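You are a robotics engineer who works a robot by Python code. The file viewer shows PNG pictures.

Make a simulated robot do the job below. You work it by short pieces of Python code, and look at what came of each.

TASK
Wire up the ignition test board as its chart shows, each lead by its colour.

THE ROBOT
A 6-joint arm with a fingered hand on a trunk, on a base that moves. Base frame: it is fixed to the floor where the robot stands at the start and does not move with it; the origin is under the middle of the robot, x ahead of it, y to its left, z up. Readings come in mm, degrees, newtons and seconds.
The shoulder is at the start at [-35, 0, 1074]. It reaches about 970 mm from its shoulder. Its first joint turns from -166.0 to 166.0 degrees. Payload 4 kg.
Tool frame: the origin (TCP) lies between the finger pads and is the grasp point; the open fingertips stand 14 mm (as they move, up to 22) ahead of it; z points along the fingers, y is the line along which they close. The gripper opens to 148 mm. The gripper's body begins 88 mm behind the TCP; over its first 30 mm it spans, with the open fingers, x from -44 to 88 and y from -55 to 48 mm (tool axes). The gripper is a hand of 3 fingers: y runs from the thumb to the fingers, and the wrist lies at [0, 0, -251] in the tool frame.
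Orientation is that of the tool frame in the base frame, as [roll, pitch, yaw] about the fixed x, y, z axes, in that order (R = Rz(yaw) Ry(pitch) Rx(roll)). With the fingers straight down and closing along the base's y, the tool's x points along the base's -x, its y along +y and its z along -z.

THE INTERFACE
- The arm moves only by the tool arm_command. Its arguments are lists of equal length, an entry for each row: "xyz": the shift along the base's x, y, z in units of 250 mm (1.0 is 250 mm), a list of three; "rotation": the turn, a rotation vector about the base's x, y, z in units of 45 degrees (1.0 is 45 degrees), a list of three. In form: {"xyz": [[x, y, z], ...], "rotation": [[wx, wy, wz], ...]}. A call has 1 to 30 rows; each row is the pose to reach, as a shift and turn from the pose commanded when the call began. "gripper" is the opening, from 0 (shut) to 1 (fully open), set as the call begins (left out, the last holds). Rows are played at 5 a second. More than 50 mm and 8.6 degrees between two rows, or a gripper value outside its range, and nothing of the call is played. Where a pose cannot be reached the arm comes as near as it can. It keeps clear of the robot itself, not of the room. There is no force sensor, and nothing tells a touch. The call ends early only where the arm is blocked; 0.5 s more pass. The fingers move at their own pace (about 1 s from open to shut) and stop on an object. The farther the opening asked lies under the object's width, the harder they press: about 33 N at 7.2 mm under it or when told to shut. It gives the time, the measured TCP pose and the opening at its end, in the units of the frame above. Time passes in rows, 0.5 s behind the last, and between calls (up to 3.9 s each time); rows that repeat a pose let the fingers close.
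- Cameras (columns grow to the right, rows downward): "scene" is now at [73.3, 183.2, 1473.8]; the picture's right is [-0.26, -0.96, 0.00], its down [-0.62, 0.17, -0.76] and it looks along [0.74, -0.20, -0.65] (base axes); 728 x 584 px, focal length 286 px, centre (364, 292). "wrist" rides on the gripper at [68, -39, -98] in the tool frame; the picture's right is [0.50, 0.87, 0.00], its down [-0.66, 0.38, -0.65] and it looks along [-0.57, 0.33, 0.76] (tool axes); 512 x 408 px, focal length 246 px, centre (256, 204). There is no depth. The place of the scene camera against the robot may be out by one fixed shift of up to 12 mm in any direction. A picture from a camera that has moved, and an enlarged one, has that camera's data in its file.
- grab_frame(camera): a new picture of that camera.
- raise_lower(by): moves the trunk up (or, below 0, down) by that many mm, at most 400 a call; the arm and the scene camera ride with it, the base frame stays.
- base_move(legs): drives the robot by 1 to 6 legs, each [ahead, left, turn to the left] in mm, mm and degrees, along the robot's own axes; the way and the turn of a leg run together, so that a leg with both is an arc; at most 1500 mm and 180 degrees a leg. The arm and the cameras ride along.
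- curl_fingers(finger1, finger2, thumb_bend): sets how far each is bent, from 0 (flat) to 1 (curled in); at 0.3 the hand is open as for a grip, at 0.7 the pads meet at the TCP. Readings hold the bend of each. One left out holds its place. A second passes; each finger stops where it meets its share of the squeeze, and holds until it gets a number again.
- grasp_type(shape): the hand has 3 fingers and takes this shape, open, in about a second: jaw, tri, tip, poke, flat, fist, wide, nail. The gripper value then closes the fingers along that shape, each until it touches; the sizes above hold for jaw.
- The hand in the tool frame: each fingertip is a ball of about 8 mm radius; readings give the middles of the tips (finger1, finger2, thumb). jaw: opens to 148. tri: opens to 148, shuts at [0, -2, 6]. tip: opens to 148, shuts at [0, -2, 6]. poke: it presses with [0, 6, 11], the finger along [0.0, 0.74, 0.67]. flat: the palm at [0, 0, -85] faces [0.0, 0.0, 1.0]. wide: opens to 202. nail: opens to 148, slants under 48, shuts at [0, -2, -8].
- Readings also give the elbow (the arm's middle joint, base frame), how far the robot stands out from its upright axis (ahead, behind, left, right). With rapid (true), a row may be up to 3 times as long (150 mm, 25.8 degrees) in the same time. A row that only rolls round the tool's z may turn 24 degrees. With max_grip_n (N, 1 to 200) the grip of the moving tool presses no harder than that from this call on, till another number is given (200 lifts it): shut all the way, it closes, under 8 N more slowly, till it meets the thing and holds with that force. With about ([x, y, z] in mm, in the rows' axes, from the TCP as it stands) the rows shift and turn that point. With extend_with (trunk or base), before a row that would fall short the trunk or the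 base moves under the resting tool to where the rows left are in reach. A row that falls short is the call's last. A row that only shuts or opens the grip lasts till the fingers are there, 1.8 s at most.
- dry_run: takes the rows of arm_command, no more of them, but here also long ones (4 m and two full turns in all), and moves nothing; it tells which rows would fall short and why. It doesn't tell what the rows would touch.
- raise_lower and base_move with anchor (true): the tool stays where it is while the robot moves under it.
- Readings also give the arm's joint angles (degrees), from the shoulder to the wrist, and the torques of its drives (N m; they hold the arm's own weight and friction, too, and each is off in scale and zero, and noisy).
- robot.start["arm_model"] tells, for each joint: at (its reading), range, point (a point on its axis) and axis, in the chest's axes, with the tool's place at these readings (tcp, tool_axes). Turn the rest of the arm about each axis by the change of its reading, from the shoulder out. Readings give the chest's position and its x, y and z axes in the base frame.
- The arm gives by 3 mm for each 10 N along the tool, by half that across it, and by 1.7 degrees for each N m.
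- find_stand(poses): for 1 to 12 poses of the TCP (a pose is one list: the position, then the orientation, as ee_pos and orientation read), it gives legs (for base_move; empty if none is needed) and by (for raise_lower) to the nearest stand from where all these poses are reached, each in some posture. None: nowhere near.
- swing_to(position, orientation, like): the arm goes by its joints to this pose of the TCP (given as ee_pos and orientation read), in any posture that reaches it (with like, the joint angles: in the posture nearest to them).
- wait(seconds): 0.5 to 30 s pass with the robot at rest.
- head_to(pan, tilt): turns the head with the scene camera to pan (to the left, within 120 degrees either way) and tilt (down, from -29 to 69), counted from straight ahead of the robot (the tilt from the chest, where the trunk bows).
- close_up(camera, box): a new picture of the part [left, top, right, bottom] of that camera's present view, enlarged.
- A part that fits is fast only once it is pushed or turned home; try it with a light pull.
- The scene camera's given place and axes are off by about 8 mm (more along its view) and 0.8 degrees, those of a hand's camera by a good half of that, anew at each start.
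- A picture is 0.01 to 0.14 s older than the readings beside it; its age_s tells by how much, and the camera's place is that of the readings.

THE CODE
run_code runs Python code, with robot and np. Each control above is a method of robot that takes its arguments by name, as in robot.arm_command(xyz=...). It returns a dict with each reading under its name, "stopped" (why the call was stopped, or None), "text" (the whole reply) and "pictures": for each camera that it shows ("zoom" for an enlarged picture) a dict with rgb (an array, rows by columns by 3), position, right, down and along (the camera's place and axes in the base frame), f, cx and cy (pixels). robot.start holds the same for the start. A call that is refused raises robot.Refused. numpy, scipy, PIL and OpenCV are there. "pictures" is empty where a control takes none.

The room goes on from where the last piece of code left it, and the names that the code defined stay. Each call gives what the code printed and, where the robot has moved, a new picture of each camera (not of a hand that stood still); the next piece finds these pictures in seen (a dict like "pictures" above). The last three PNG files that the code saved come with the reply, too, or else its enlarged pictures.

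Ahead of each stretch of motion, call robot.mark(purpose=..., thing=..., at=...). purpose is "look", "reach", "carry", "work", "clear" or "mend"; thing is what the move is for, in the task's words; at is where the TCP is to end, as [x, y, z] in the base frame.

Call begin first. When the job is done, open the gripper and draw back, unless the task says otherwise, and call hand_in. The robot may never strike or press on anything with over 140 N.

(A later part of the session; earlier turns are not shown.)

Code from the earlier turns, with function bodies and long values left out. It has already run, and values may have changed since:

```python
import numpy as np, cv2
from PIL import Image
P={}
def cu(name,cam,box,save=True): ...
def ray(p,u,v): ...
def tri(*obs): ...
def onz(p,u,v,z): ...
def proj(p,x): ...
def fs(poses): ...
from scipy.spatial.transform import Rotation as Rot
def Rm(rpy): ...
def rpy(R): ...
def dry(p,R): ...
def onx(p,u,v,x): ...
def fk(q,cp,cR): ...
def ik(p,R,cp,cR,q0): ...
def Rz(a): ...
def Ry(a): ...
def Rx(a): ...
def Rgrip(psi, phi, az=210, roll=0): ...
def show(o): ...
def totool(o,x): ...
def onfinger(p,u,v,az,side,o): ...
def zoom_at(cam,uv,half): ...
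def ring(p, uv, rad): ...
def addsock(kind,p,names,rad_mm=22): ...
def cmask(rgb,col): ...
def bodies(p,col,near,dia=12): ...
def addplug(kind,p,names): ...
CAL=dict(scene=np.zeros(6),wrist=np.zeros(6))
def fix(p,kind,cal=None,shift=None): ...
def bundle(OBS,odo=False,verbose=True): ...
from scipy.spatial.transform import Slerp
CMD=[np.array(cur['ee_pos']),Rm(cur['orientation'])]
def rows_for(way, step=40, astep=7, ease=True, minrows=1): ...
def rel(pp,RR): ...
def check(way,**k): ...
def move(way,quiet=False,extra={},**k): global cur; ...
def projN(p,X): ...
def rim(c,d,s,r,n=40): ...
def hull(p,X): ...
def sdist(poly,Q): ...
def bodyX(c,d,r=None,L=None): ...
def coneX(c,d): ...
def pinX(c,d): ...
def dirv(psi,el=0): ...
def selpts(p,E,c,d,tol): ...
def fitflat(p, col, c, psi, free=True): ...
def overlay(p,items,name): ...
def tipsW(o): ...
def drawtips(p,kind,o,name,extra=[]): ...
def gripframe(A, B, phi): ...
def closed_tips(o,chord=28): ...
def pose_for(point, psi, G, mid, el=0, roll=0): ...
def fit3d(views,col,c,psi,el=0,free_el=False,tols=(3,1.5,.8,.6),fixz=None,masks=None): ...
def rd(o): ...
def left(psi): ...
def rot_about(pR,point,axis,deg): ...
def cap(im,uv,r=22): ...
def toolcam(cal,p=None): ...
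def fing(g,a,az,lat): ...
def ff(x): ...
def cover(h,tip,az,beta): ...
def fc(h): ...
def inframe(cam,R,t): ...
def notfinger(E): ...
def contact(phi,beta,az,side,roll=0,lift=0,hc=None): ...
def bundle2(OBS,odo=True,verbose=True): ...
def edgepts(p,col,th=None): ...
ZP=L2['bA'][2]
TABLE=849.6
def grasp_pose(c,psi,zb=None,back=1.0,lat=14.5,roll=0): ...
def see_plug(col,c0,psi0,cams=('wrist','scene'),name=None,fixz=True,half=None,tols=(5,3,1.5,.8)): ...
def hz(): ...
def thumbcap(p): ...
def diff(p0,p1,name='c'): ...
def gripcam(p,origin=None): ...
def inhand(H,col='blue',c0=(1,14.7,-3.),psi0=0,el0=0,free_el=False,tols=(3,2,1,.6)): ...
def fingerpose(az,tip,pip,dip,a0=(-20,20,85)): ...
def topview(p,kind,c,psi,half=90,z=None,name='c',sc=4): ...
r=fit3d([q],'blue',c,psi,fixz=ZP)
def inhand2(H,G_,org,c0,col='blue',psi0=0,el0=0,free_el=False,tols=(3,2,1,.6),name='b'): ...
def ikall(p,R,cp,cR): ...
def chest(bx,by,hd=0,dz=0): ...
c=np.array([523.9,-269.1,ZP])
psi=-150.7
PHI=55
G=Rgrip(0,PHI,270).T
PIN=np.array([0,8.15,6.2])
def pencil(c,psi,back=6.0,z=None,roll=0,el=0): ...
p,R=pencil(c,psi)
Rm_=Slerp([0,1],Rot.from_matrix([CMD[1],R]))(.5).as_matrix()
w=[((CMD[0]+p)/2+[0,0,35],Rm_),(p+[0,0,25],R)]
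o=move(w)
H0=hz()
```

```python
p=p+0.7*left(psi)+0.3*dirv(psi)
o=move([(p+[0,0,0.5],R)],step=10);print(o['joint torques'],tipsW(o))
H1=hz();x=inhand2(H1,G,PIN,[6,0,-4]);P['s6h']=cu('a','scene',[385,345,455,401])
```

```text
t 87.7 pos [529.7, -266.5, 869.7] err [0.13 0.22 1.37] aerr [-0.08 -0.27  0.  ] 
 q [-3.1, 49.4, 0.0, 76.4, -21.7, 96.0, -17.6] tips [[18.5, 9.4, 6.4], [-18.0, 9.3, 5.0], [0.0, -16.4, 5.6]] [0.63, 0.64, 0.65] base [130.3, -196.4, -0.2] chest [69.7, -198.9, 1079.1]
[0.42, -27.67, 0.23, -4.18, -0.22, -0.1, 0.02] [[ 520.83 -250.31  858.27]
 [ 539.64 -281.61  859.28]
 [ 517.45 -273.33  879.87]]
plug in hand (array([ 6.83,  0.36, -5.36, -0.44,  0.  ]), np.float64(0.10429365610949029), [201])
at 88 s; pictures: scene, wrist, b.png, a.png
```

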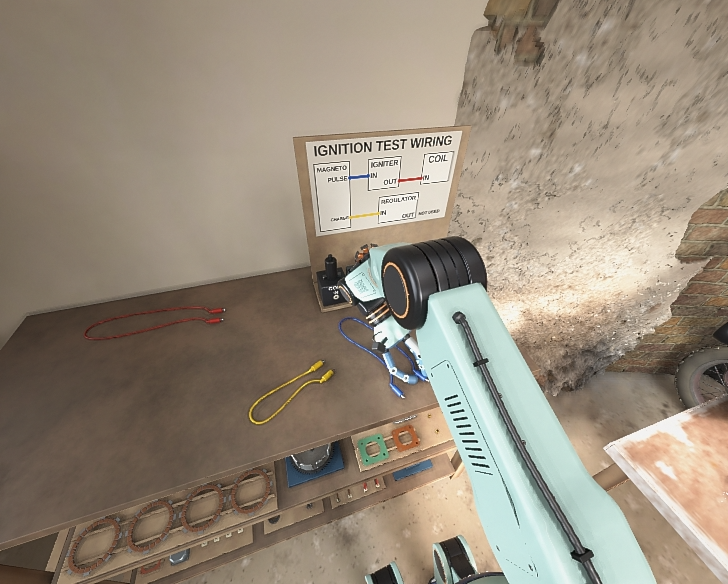

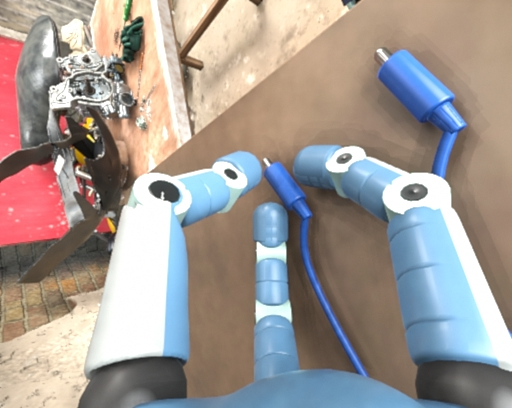

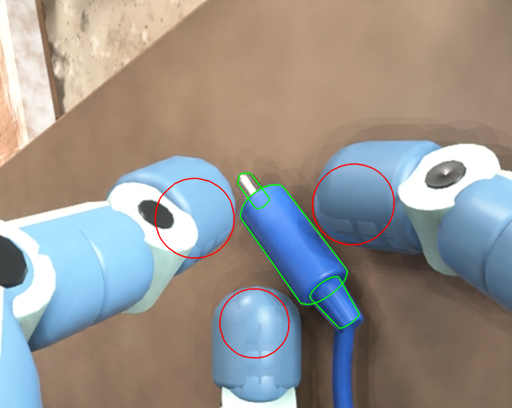

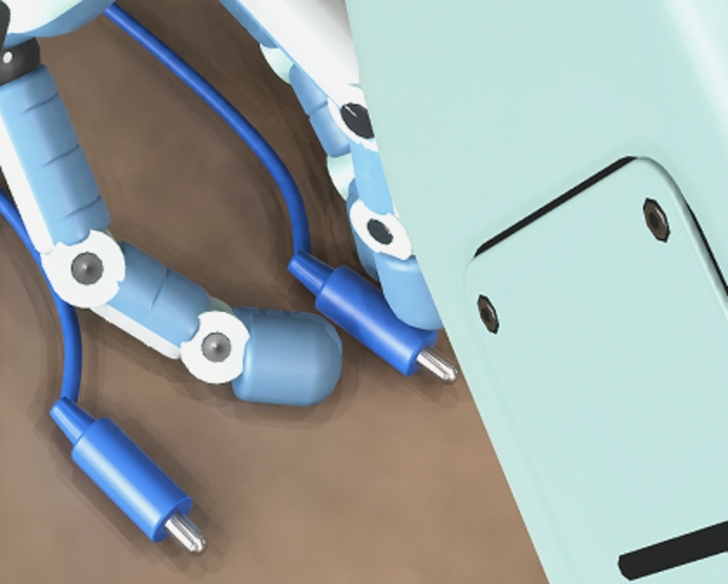

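```python
o=robot.curl_fingers(finger1=0.668,finger2=0.668);rd(o);cur=o;print(o['ee_pos'],CMD[0],o['joint torques'],tipsW(o))
H2=hz();diff(H1,H2);x=inhand2(H2,G,PIN,[6,0,-4]);P['s6h']=cu('a','scene',[385,345,455,401])
```

```text
88.8 [0.66, 0.68, 0.65] [[12.8, 5.3, 8.1], [-10.5, 5.9, 5.5], [0.0, -16.4, 5.6]]
[529.4, -267.4, 868.9] [ 529.57 -266.72  868.33] [-0.74, -29.39, 0.23, -4.09, -0.11, 0.54, 0.09] [[ 519.95 -258.02  859.95]
 [ 533.55 -277.1   860.9 ]
 [ 517.25 -274.27  879.17]]
plug in hand (array([ 8.44,  4.14, -9.43,  5.47,  0.  ]), np.float64(0.30185945168663847), [72])
at 89 s; pictures: scene, wrist, c.png, b.png, a.png
```

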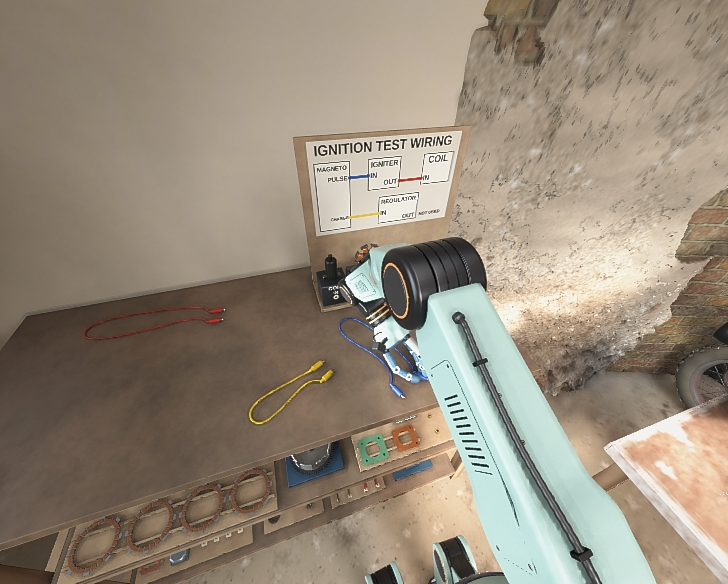

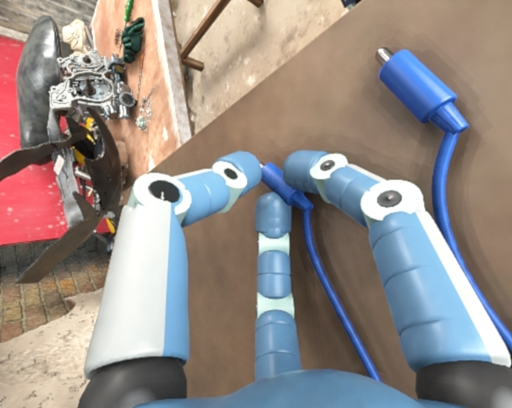

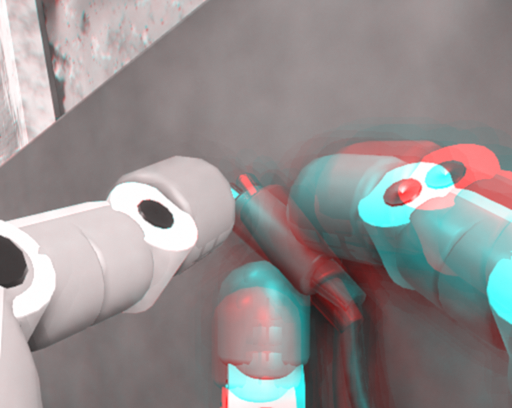

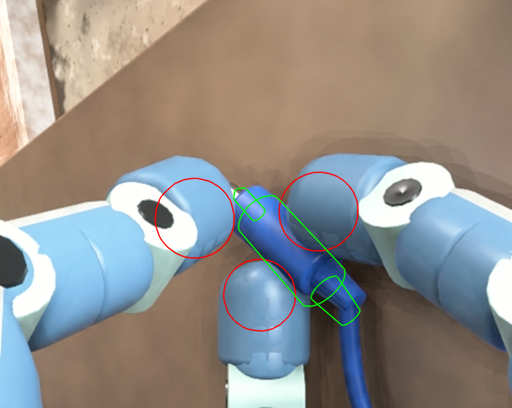

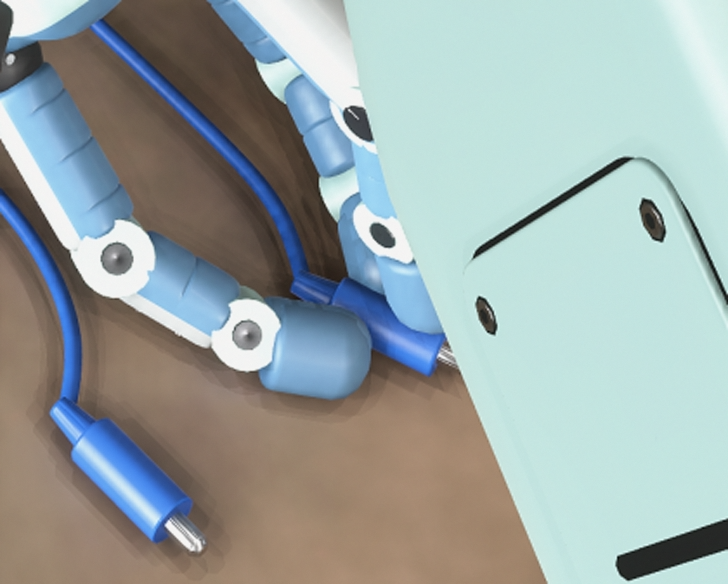

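```python
o=move([(CMD[0]+[0,0,-3.5],CMD[1])],step=2,ease=False);print(o['joint torques'],tipsW(o))
BOX=[220,130,340,226];H3=hz();x=inhand2(H3,G,PIN,[8,0,-3],psi0=8);P['s6h']=cu('a','scene',[385,345,455,401])
```

```text
t 89.5 pos [528.8, -267.0, 866.3] err [-0.77 -0.28  1.47] aerr [-0.01  0.22  0.  ] 
 q [-3.0, 50.0, 0.0, 76.0, -21.6, 96.2, -17.9] tips [[12.4, 4.0, 7.4], [-11.5, 5.1, 4.6], [0.0, -16.4, 5.6]] [0.67, 0.68, 0.65] base [130.3, -196.4, -0.2] chest [69.8, -198.9, 1079.1]
[-0.16, -26.13, 0.31, -4.18, -0.02, 0.03, 0.0] [[ 519.42 -258.03  858.81]
 [ 533.67 -277.44  859.47]
 [ 516.64 -273.85  876.57]]
plug in hand (array([ 9.81,  1.5 , -3.31, 10.99,  0.  ]), np.float64(0.25199797087384324), [162])
at 90 s; pictures: scene, wrist, b.png, a.png
```

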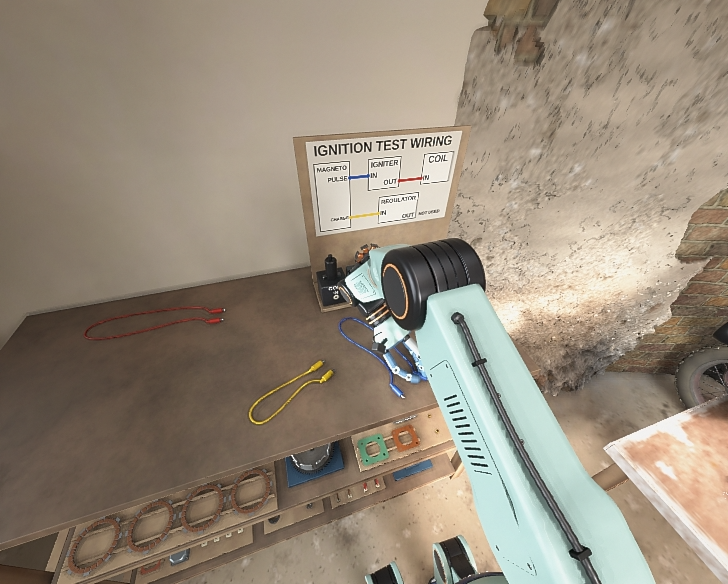

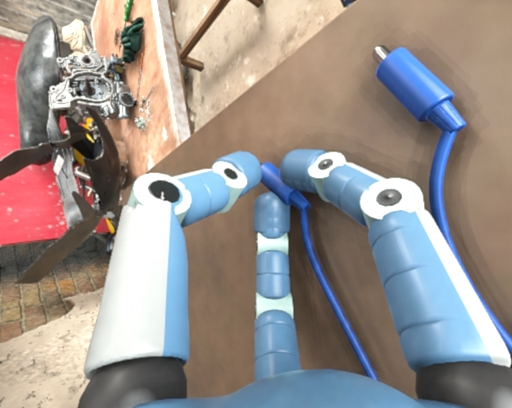

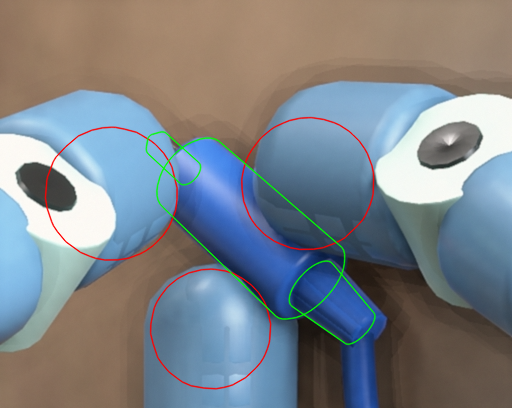

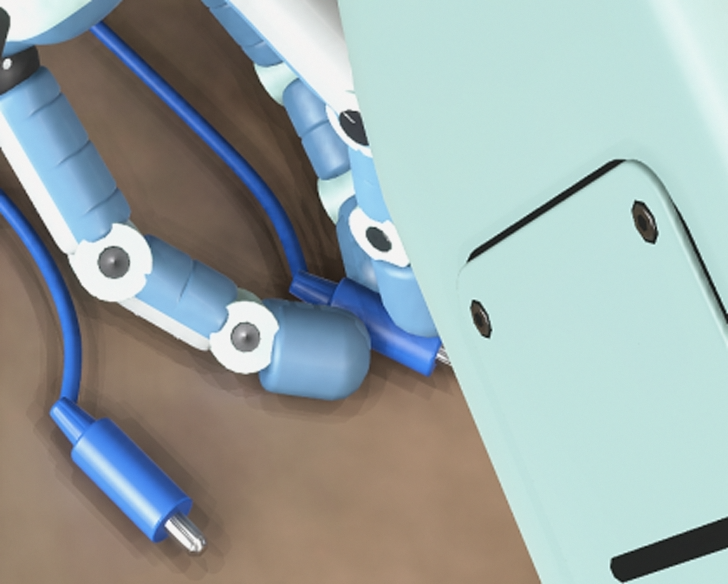

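```python
robot.mark(purpose='carry',thing='blue lead, first plug',at=list(map(float,CMD[0]+[0,0,14])))
o=move([(CMD[0]+[0,0,14],CMD[1])],step=7,ease=False);print(o['joint torques'],tipsW(o))
H4=hz();diff(H3,H4);Image.fromarray(H4['rgb']).save('b.png');P['s6h']=cu('a','scene',[385,345,455,401])
```

```text
t 90.4 pos [529.8, -266.9, 877.9] err [ 0.23 -0.18 -0.93] aerr [0.09 0.05 0.  ] 
 q [-3.0, 48.5, 0.0, 76.6, -21.7, 96.9, -18.3] tips [[13.5, 5.4, 7.4], [-11.3, 6.0, 4.8], [0.0, -16.4, 5.6]] [0.66, 0.68, 0.65] base [130.3, -196.5, -0.2] chest [70.0, -199.0, 1079.1]
[-0.49, -28.87, 0.18, -4.79, -0.21, 0.68, 0.0] [[ 520.6  -256.56  869.26]
 [ 534.9  -276.98  870.21]
 [ 517.61 -273.76  888.12]]
at 90 s; pictures: scene, wrist, c.png, b.png, a.png
```

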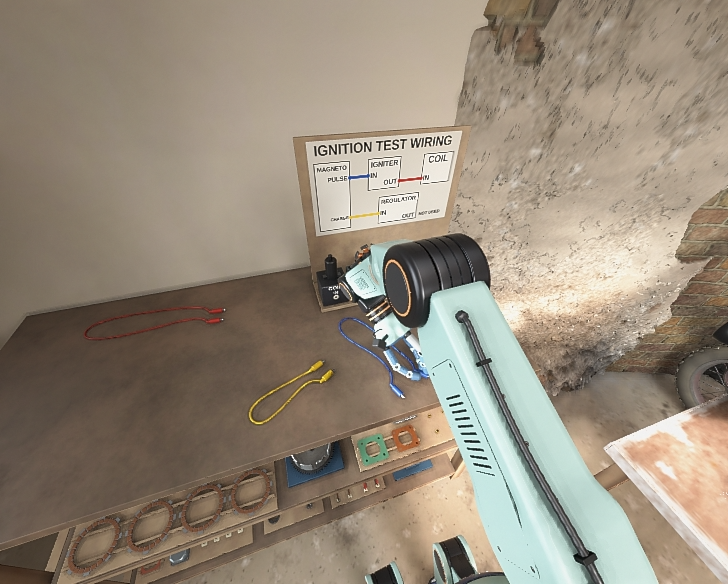

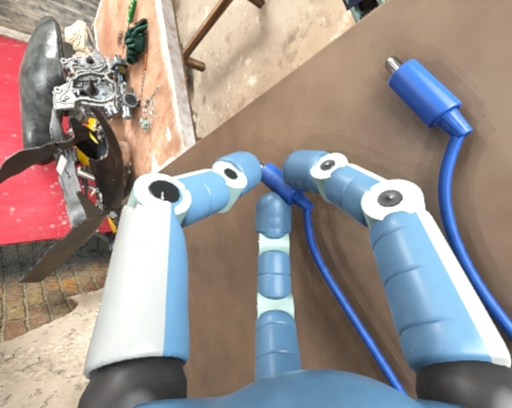

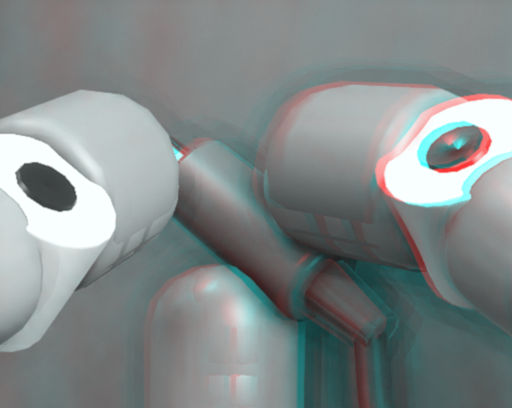

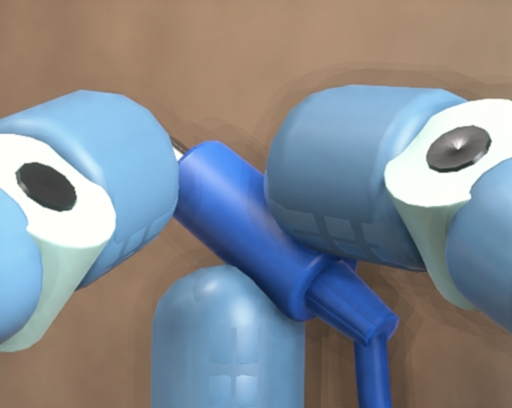

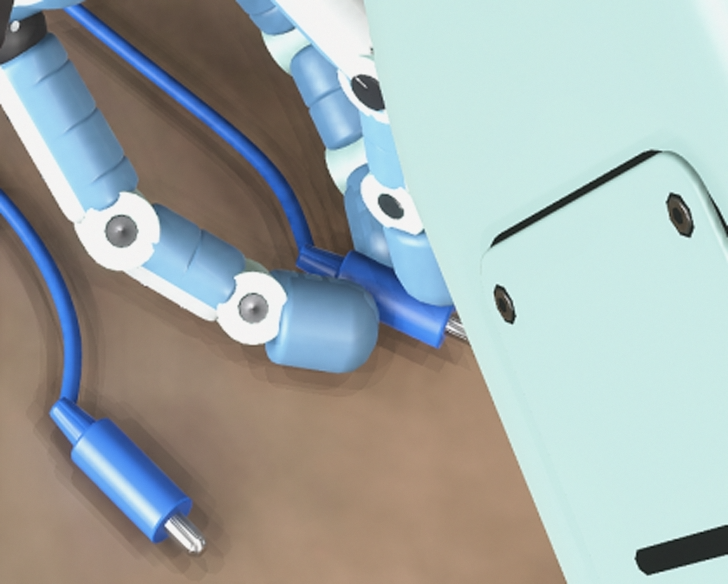

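```python
o=move([(CMD[0]+[8,-6,22],CMD[1])],step=4)
H5=hz();diff(H4,H5);P['s6h']=cu('a','scene',[385,335,455,391])
x=inhand2(H5,G,PIN,[9.8,1.5,-3.3],psi0=11,free_el=True,tols=(2,1,.6,.4))
```

```text
t 92.2 pos [536.1, -274.4, 900.7] err [-1.47 -1.68 -0.13] aerr [ 0.04  0.14 -0.1 ] 
 q [-2.4, 47.3, 0.0, 74.8, -22.2, 99.5, -19.8] tips [[13.5, 5.4, 7.4], [-10.0, 6.1, 4.6], [0.0, -16.4, 5.6]] [0.66, 0.68, 0.65] base [130.3, -196.4, -0.2] chest [70.0, -199.0, 1079.1]
plug in hand (array([10.28,  2.44, -6.51,  8.91,  7.51]), np.float64(0.12457280601111623), [195])
at 92 s; pictures: scene, wrist, c.png, a.png, b.png
```

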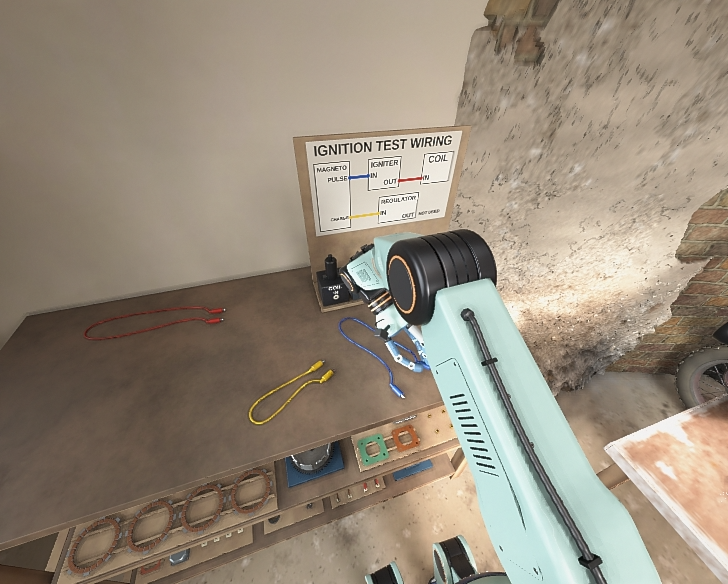

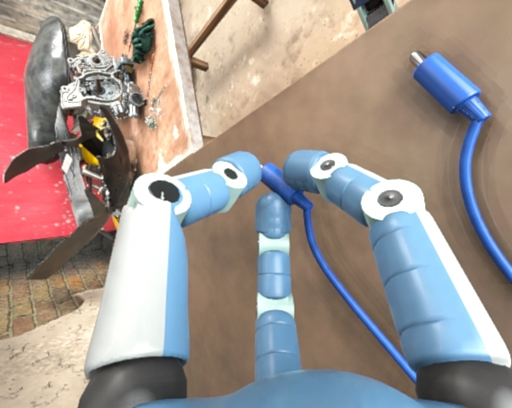

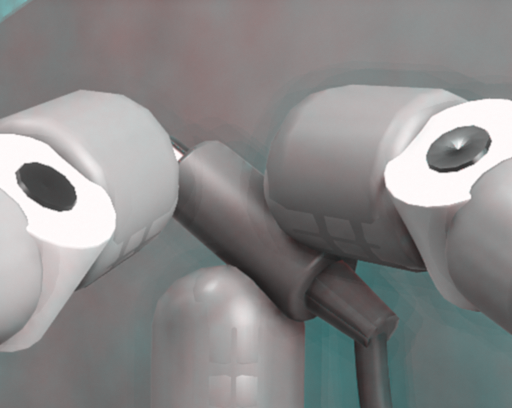

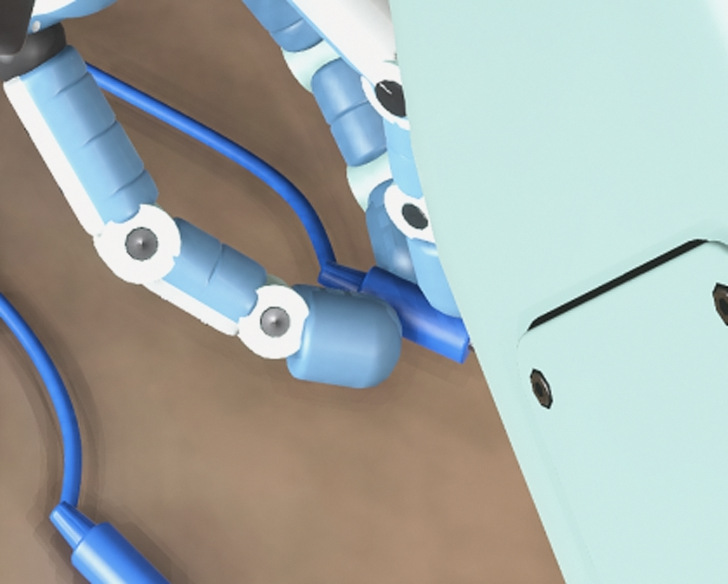

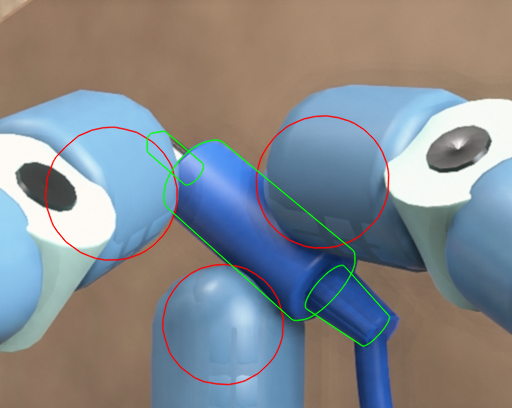

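```python
o=robot.curl_fingers(thumb_bend=0.61);rd(o);cur=o
H6=hz();diff(H5,H6)
def toolpose(o=None):
    o=o or cur;return np.array(o['ee_pos']),Rm(o['orientation'])
def scene_in_grip(p,t=None,R=None):
    t0,R0=toolpose();t=t0 if t is None else t;R=R0 if R is None else R
    q=fix(p,'scene');M=G.T@R.T
    return inframe(q,M,-M@t-G.T@PIN)
def wrist_in_grip(H): return inframe(toolcam(CAL['wrist'],H),G.T,-G.T@PIN)
S=robot.close_up(camera='scene',box=[400,348,450,388])['pictures']['zoom']
qw,qs=wrist_in_grip(H6),scene_in_grip(S)
print(fit3d([qw],'blue',np.array([10,2,-5.]),10,4,free_el=True,tols=(2,1,.6,.4)))
r=fit3d([qw,qs],'blue',np.array([10,2,-5.]),10,4,free_el=True,tols=(3,2,1,.6));print(r);xh=r[0]
overlay(qw,[(xh[:3],dirv(xh[3],xh[4]))],'b');overlay(qs,[(xh[:3],dirv(xh[3],xh[4]))],'a')
```

```text
93.2 [0.65, 0.66, 0.61] [[14.2, 9.3, 5.7], [-14.1, 7.7, 6.0], [0.0, -25.3, 6.0]]
Traceback (most recent call last):
  File "code78", line 12, in <module>
    print(fit3d([qw],'blue',np.array([10,2,-5.]),10,4,free_el=True,tols=(2,1,.6,.4)))
          ~~~~~^^^^^^^^^^^^^^^^^^^^^^^^^^^^^^^^^^^^^^^^^^^^^^^^^^^^^^^^^^^^^^^^^^^^^
  File "code23", line 14, in fit3d
    s=least_squares(f,x,loss='soft_l1',f_scale=.15,x_scale=[1,1,1,2,2],diff_step=None);x=s.x
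  File "code23", line 13, in f
    return np.r_[np.concatenate(r),(x[4]-el)*(.01 if free_el else 10),(x[2]-(fixz or c[2]))*(10 if fixz else .01)]
                 ~~~~~~~~~~~~~~^^^
ValueError: need at least one array to concatenate
at 93 s; pictures: scene, wrist, c.png
```

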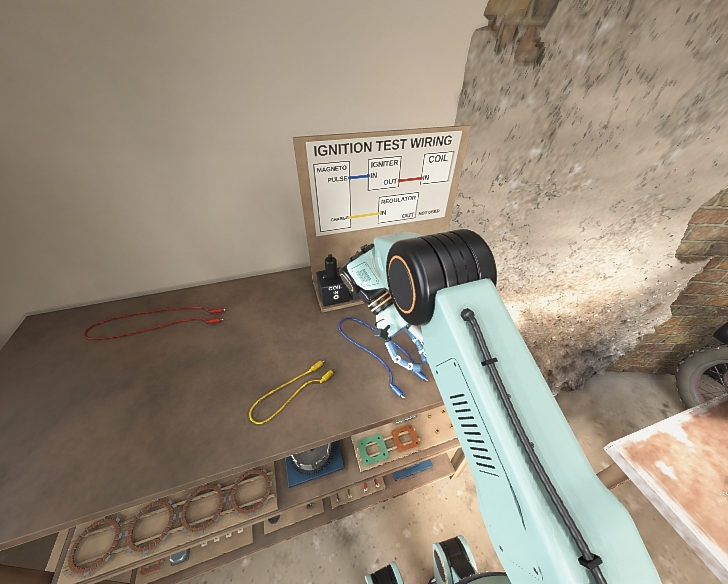

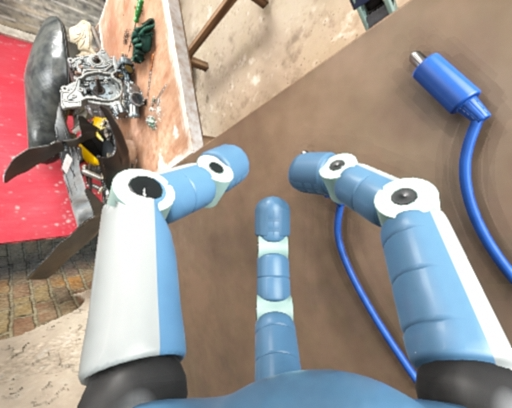

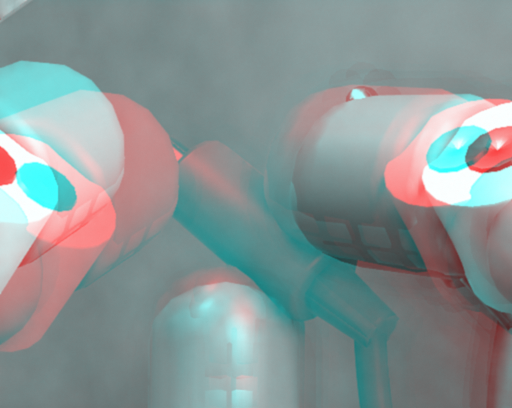

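```python
rr=see_plug('blue',np.array([527,-273,ZP]),-141,cams=('scene',),tols=(8,5,3,1.5,.8))
cu('b','wrist',[250,120,400,240])
```

```text
scene [ 526.42 -269.    855.73 -154.49   -0.  ] 0.14 [110]
at 93 s; pictures: a.png, b.png
```

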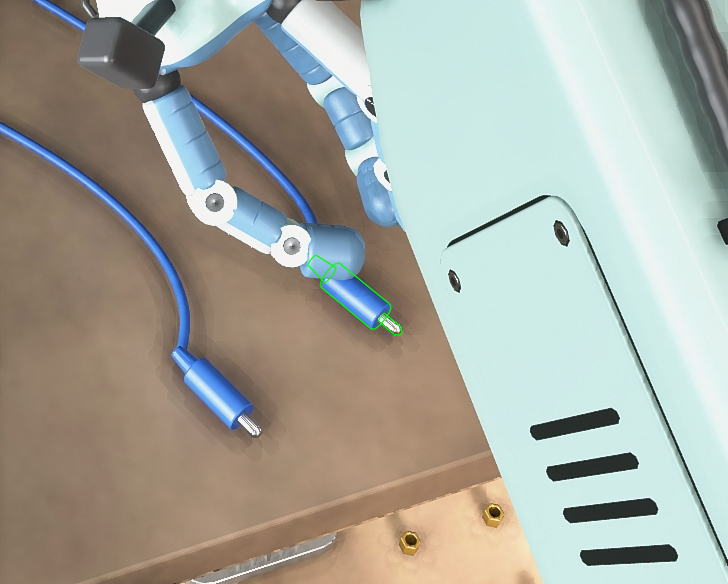

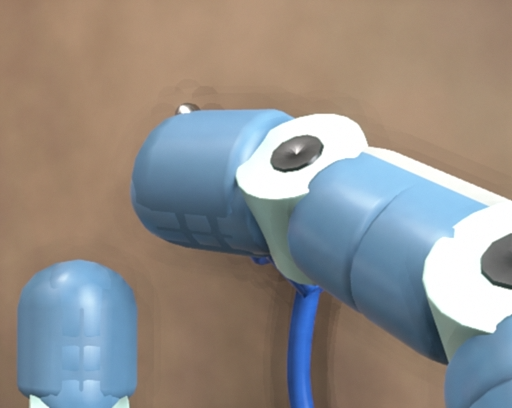

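```python
c=np.array([526.4,-269.0,ZP]);psi=-154.5
p,R=pencil(c,psi);p=p+1.0*left(psi)+0.3*dirv(psi)
robot.mark(purpose='mend',thing='blue lead, first plug',at=list(map(float,p)))
o=robot.curl_fingers(finger1=0.635,finger2=0.635,thumb_bend=0.642);rd(o)
o=move([(p+[0,0,18],R),(p+[0,0,3],R)],step=10);print(o['joint torques'],tipsW(o))
H1=hz();x=inhand2(H1,G,PIN,[6,0,-6])
```

```text
94.1 [0.63, 0.63, 0.64] [[18.1, 10.3, 5.6], [-17.6, 9.2, 6.5], [-0.3, -18.2, 6.6]]
t 95.4 pos [531.6, -268.3, 870.9] err [-0.74 -1.03  0.07] aerr [-0.09  0.18 -0.  ] 
 q [-1.9, 50.7, 0.0, 73.7, -19.6, 98.4, -16.8] tips [[18.1, 10.3, 5.6], [-17.6, 9.2, 6.5], [-0.3, -18.2, 6.6]] [0.63, 0.63, 0.64] base [130.3, -196.4, -0.2] chest [69.9, -199.0, 1079.1]
[-0.44, -29.64, 0.36, -4.69, -0.14, 0.53, -0.04] [[ 524.96 -251.41  859.25]
 [ 539.1  -284.22  859.64]
 [ 517.46 -275.38  882.08]]
plug in hand (array([ 5.82, -0.11, -6.17, -0.29,  0.  ]), np.float64(0.07589843103772106), [334])
at 95 s; pictures: scene, wrist, b.png
```

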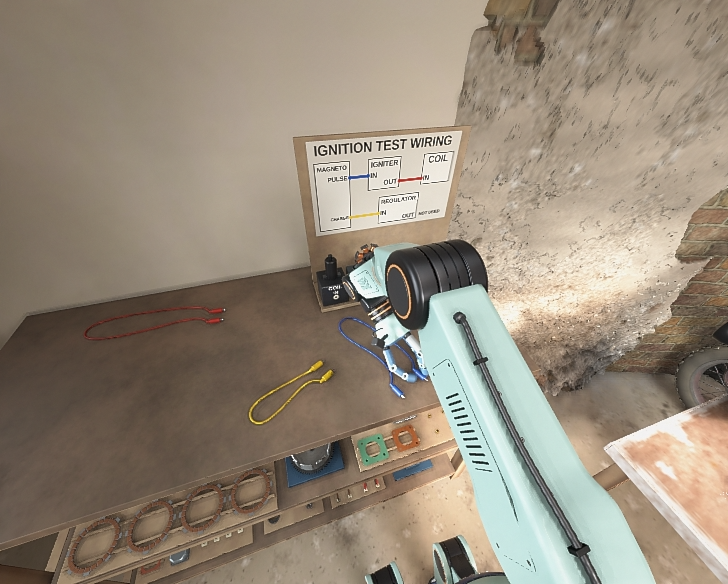

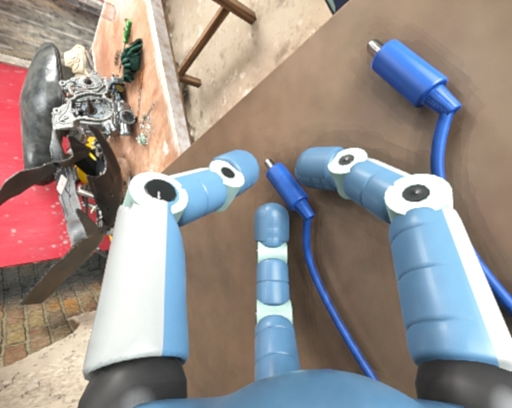

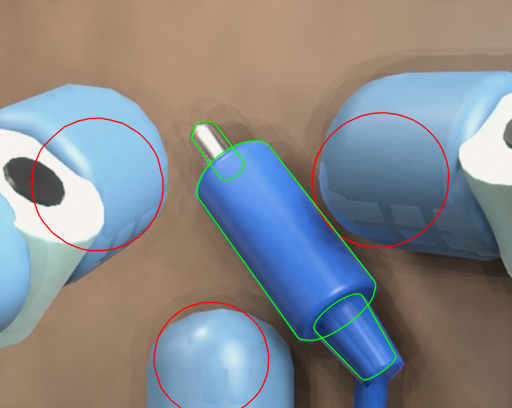

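```python
o=move([(p+[0,0,-2.0],R)],step=3,ease=False);print(o['joint torques'],tipsW(o))
o=robot.curl_fingers(finger1=0.668,finger2=0.668);rd(o);cur=o;print(o['ee_pos'],CMD[0],o['joint torques'],tipsW(o))
H2=hz();x=inhand2(H2,G,PIN,[8,0,-3],psi0=0,tols=(4,3,2,1,.6))
```

```text
t 96.3 pos [532.8, -266.8, 867.6] err [0.46 0.47 1.77] aerr [-0.13  0.05 -0.  ] 
 q [-1.9, 51.0, 0.0, 73.3, -19.6, 98.4, -16.7] tips [[18.2, 7.9, 6.4], [-17.8, 8.6, 5.8], [-0.3, -18.2, 6.6]] [0.64, 0.64, 0.64] base [130.3, -196.4, -0.2] chest [69.6, -198.8, 1079.1]
[0.42, -23.91, 0.17, -3.47, 0.21, -0.88, -0.09] [[ 524.31 -250.7   857.43]
 [ 540.62 -282.81  857.26]
 [ 518.64 -273.87  878.75]]
97.2 [0.67, 0.67, 0.64] [[12.3, 8.3, 6.5], [-10.1, 6.3, 6.4], [-0.3, -18.2, 6.6]]
[533.4, -267.0, 867.0] [ 532.34 -267.27  865.83] [-0.72, -24.41, 0.65, -3.53, 0.4, -0.64, 0.0] [[ 527.61 -256.16  856.45]
 [ 536.25 -276.84  858.19]
 [ 519.22 -274.04  878.15]]
plug in hand (array([ 6.48, -0.85, -3.25, -3.22,  0.  ]), np.float64(0.1392333270932417), [169])
at 97 s; pictures: scene, wrist, b.png
```

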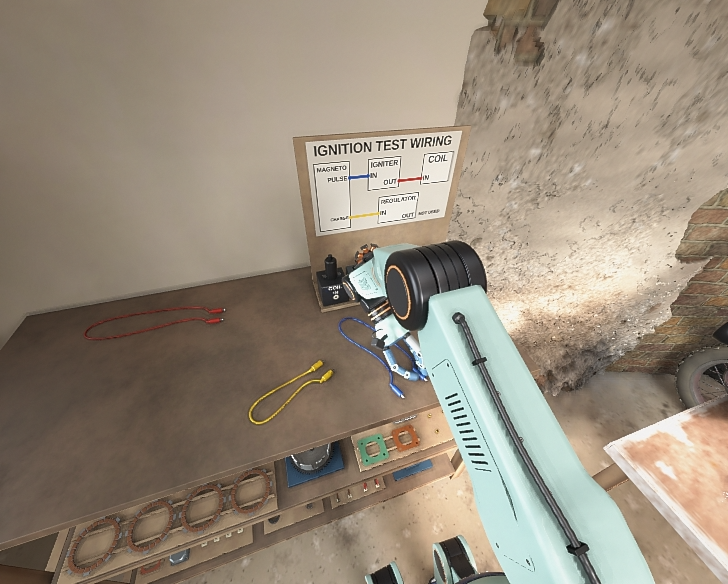

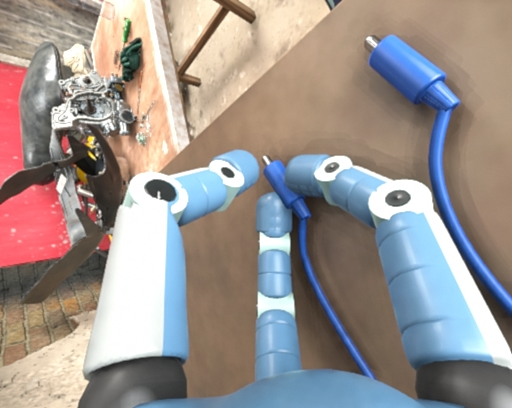

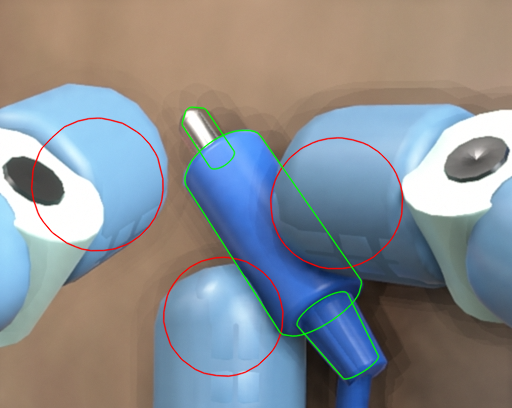

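```python
robot.mark(purpose='carry',thing='blue lead, first plug',at=[780,-466,905])
o=move([(CMD[0]+[0,0,12],CMD[1]),(CMD[0]+[6,-8,42],CMD[1])],step=10)
H3=hz();diff(H2,H3)
def measure_inhand(col,x0,scene=True,name=True):
    H=hz();qw=wrist_in_grip(H)
    r=fit3d([qw],col,np.array(x0[:3]),x0[3],x0[4],free_el=True,tols=(3,2,1,.6,.4));print('wrist only',r[0],round(r[1],2),r[2]);x=r[0]
    if scene:
        t,R=toolpose();cw=t+R@(PIN+G@x[:3]);full=fix(robot.grab_frame(camera='scene')['pictures']['scene'],'scene')
        qs=scene_in_grip(zoom_at('scene',proj(full,cw),26))
        try:
            r=fit3d([qs],col,x[:3].copy(),x[3],x[4],free_el=False,fixz=x[2],tols=(4,3,2,1,.6));print('scene only',r[0],round(r[1],2),r[2])
        except Exception as e: print('scene: none')
        overlay(qs,[(x[:3],dirv(x[3],x[4]))],'a')
    overlay(qw,[(x[:3],dirv(x[3],x[4]))],'b')
    return x
xh=measure_inhand('blue',[6.5,-1,-3.5,-3,0])
```

```text
t 98.9 pos [538.6, -275.8, 908.5] err [ 0.26 -0.53  0.67] aerr [ 0.09  0.04 -0.1 ] 
 q [-1.1, 47.6, 0.0, 72.8, -20.4, 101.8, -18.8] tips [[12.9, 7.2, 7.2], [-14.1, 8.3, 5.7], [-0.3, -18.2, 6.6]] [0.66, 0.66, 0.64] base [130.3, -196.4, -0.2] chest [69.9, -199.0, 1079.1]
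Traceback (most recent call last):
  File "code82", line 16, in <module>
    xh=measure_inhand('blue',[6.5,-1,-3.5,-3,0])
  File "code82", line 6, in measure_inhand
    r=fit3d([qw],col,np.array(x0[:3]),x0[3],x0[4],free_el=True,tols=(3,2,1,.6,.4));print('wrist only',r[0],round(r[1],2),r[2]);x=r[0]
  File "code23", line 14, in fit3d
    s=least_squares(f,x,loss='soft_l1',f_scale=.15,x_scale=[1,1,1,2,2],diff_step=None);x=s.x
  File "code23", line 13, in f
    return np.r_[np.concatenate(r),(x[4]-el)*(.01 if free_el else 10),(x[2]-(fixz or c[2]))*(10 if fixz else .01)]
                 ~~~~~~~~~~~~~~^^^
ValueError: need at least one array to concatenate
at 99 s; pictures: scene, wrist, c.png
```

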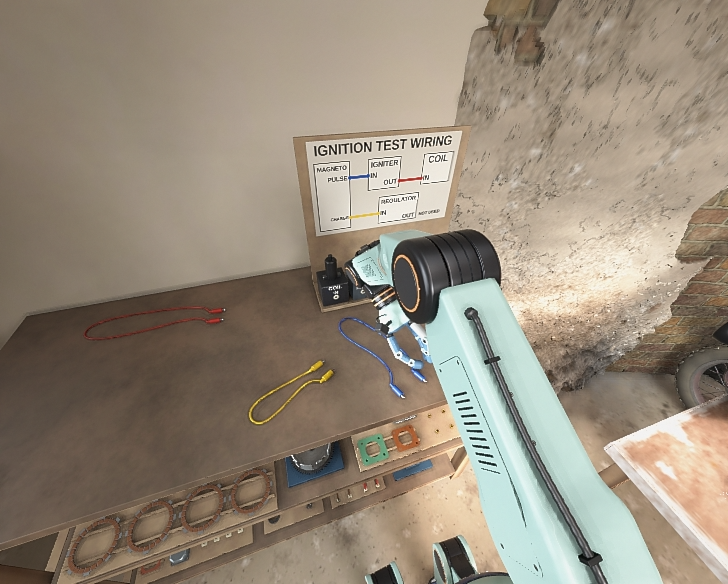

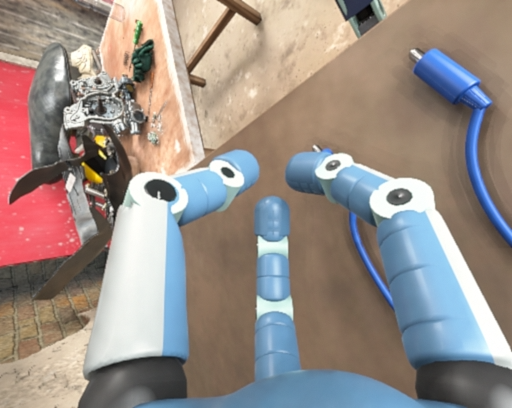

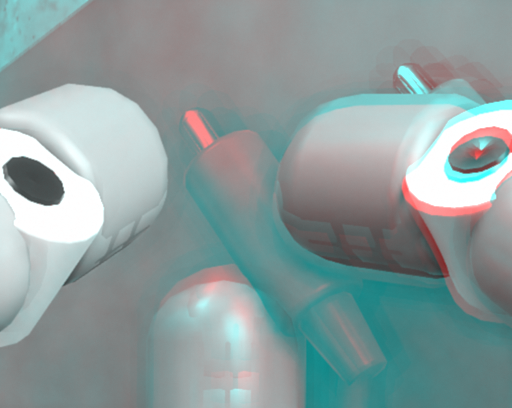

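```python
rr=see_plug('blue',np.array([526,-269,ZP]),-157,cams=('scene',),tols=(8,5,3,1.5,.8))
```

```text
scene [ 524.52 -265.14  855.73 -154.98   -0.  ] 0.14 [121]
at 99 s; pictures: a.png
```

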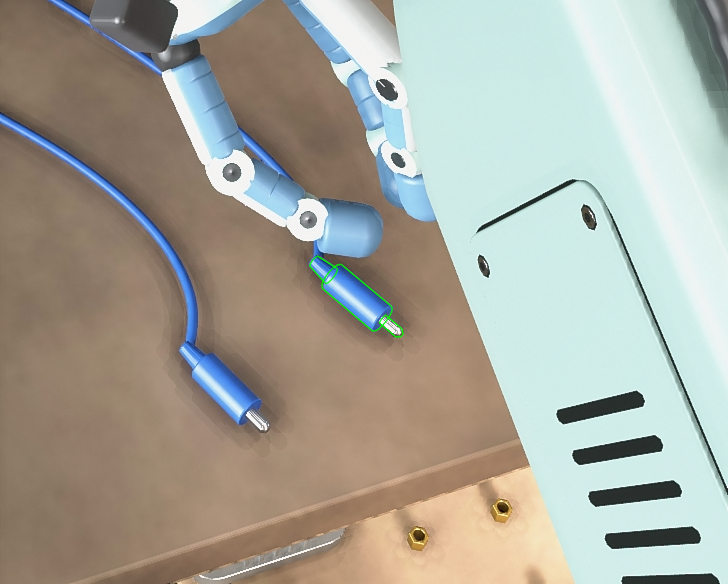

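```python
c=np.array([524.5,-265.1,ZP]);psi=-155.0
p,R=pencil(c,psi);p=p+1.0*left(psi)+0.3*dirv(psi)
robot.mark(purpose='mend',thing='blue lead, first plug',at=list(map(float,p)))
o=robot.curl_fingers(finger1=0.635,finger2=0.635);rd(o)
o=move([(p+[0,0,18],R),(p+[0,0,-2],R)],step=10);print(o['joint torques'],tipsW(o))
H1=hz();x=inhand2(H1,G,PIN,[6,0,-4])
assert abs(x[1])<2 and abs(x[0]-6)<2.5
o=robot.curl_fingers(finger1=0.688,finger2=0.688);rd(o)
o=robot.wait(seconds=0.6);rd(o);cur=o;print(o['ee_pos'],CMD[0],o['joint torques'],tipsW(o))
H2=hz();x=inhand2(H2,G,PIN,[7,0,-3],psi0=0,tols=(4,3,2,1,.6))
```

```text
99.8 [0.63, 0.63, 0.64] [[17.9, 10.2, 6.1], [-18.4, 10.7, 6.5], [-0.3, -18.2, 6.6]]
t 101.5 pos [532.3, -263.7, 867.4] err [ 1.85 -0.27  1.57] aerr [-0.27  0.1   0.1 ] 
 q [-2.1, 50.8, 0.0, 73.8, -19.1, 98.2, -16.0] tips [[18.5, 8.7, 4.9], [-17.6, 7.9, 5.8], [-0.3, -18.2, 6.6]] [0.64, 0.64, 0.64] base [130.3, -196.4, -0.2] chest [69.7, -198.8, 1079.1]
[0.14, -24.78, 0.37, -3.24, 0.07, -0.5, -0.01] [[ 525.32 -246.58  857.39]
 [ 539.55 -279.78  857.66]
 [ 518.1  -270.64  878.58]]
plug in hand (array([ 6.34,  0.32, -3.36, -0.72,  0.  ]), np.float64(0.07203479778506294), [316])
102.8 [0.67, 0.67, 0.64] [[11.1, 8.4, 5.3], [-11.2, 7.5, 4.9], [-0.3, -18.2, 6.6]]
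103.4 [0.67, 0.68, 0.64] [[11.1, 8.4, 5.3], [-10.9, 7.9, 3.5], [-0.3, -18.2, 6.6]]
[528.8, -264.3, 867.1] [ 530.45 -263.43  865.83] [-1.05, -25.79, 0.56, -4.67, 0.35, -0.96, -0.03] [[ 524.49 -254.1   857.14]
 [ 534.9  -273.51  858.65]
 [ 514.61 -271.23  878.31]]
plug in hand (array([ 3.17, -0.68, -2.32,  2.32,  0.  ]), np.float64(0.11083671671054375), [169])
at 103 s; pictures: scene, wrist, b.png
```

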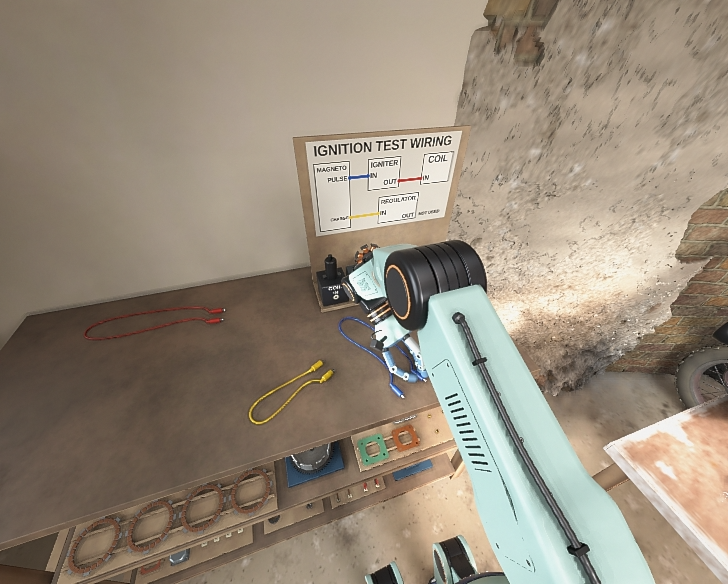

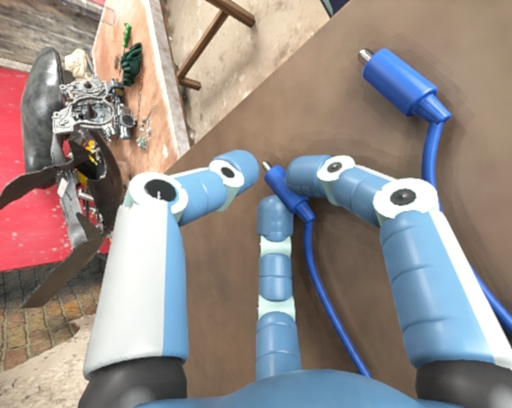

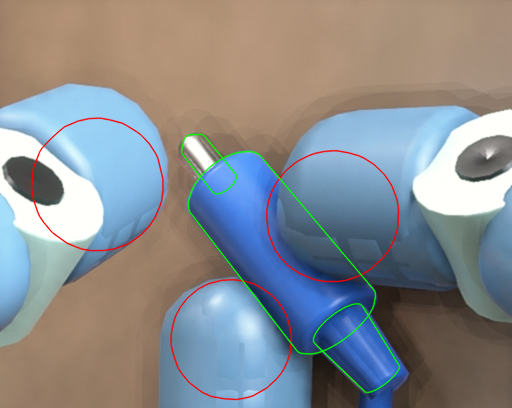

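```python
robot.mark(purpose='carry',thing='blue lead, first plug',at=[780,-466,905])
o=move([(CMD[0]+[0,0,16],CMD[1])],step=8,ease=False)
H3=hz();diff(H2,H3)
xh=measure_inhand('blue',[4,-1,-3,2,0])
```

```text
t 104.2 pos [530.6, -263.6, 881.8] err [ 0.15 -0.17 -0.03] aerr [-0.18  0.14  0.1 ] 
 q [-2.1, 49.3, 0.0, 74.4, -19.1, 99.1, -16.4] tips [[13.2, -5.3, 6.5], [-11.9, -4.5, 6.2], [-0.3, -18.2, 6.6]] [0.69, 0.7, 0.64] base [130.3, -196.4, -0.2] chest [70.0, -198.9, 1079.1]
wrist only [ 5.47 -7.02 -4.26 10.3   0.35] 0.03 [40]
scene only [15.94 -7.48 -4.26  2.84  0.35] 0.22 [201]
at 105 s; pictures: scene, wrist, c.png, a.png, b.png
```

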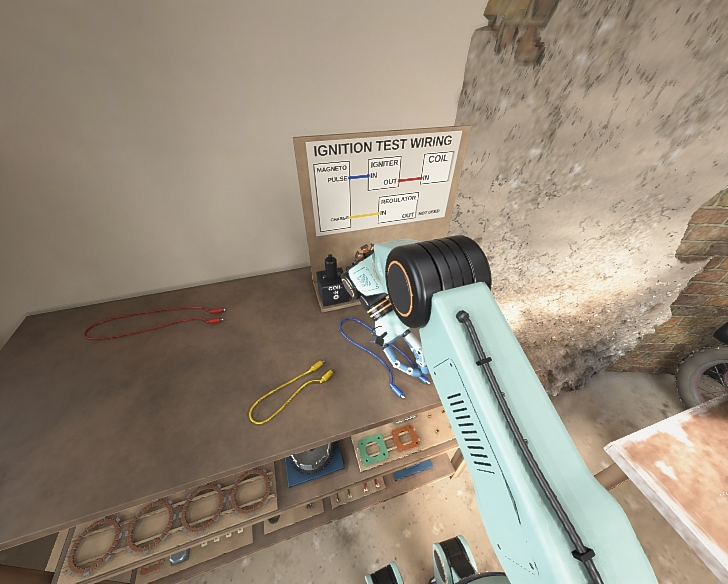

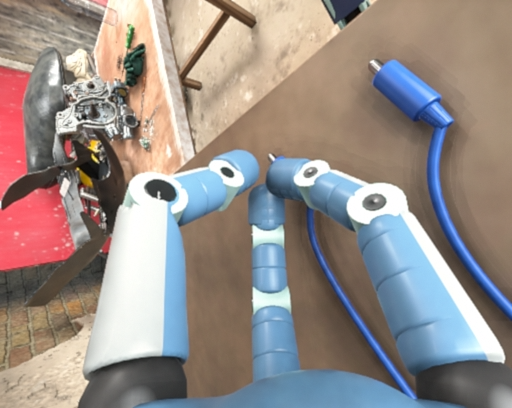

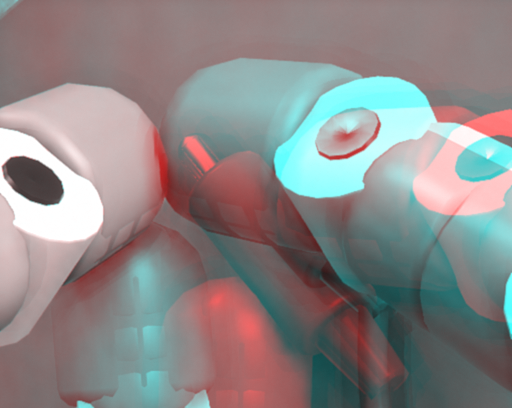

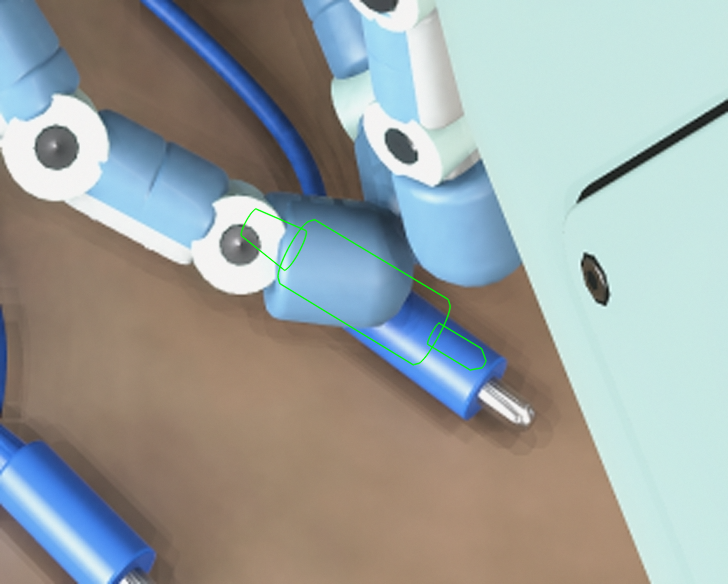

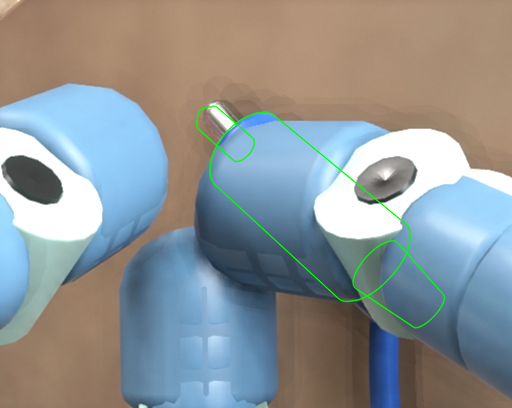

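```python
H=hz();qw=wrist_in_grip(H)
S=robot.close_up(camera='scene',box=[400,352,450,392])['pictures']['zoom'];qs=scene_in_grip(S)
Image.fromarray(H['rgb']).save('b.png');Image.fromarray(S['rgb']).save('a.png')
print(cur['fingertips'],[G.T@(np.array(t)-PIN) for t in cur['fingertips']], 'table level in grip frame',ZP-(np.array(cur['ee_pos'])+Rm(cur['orientation'])@PIN)[2])
for z_ in (0,-5,-10,-15,-18): 
    x=onz(qw,211,103,z_);print(z_,x,proj(qs,x))
```

```text
[[13.2, -5.3, 6.5], [-11.9, -4.5, 6.2], [-0.3, -18.2, 6.6]] [array([  7.96, -13.2 ,  10.85]), array([ 7.26, 11.9 , 10.36]), array([15.44,  0.3 , 21.36])] table level in grip frame -15.840056605386849
0 [24.43 -7.31 -0.  ] [362.47 392.33]
-5 [28.14 -4.64 -5.  ] [386.75 414.8 ]
-10 [ 31.85  -1.97 -10.  ] [410.83 437.08]
-15 [ 35.56   0.7  -15.  ] [434.73 459.2 ]
-18 [ 37.79   2.3  -18.  ] [448.97 472.38]
at 105 s; pictures: b.png, a.png
```

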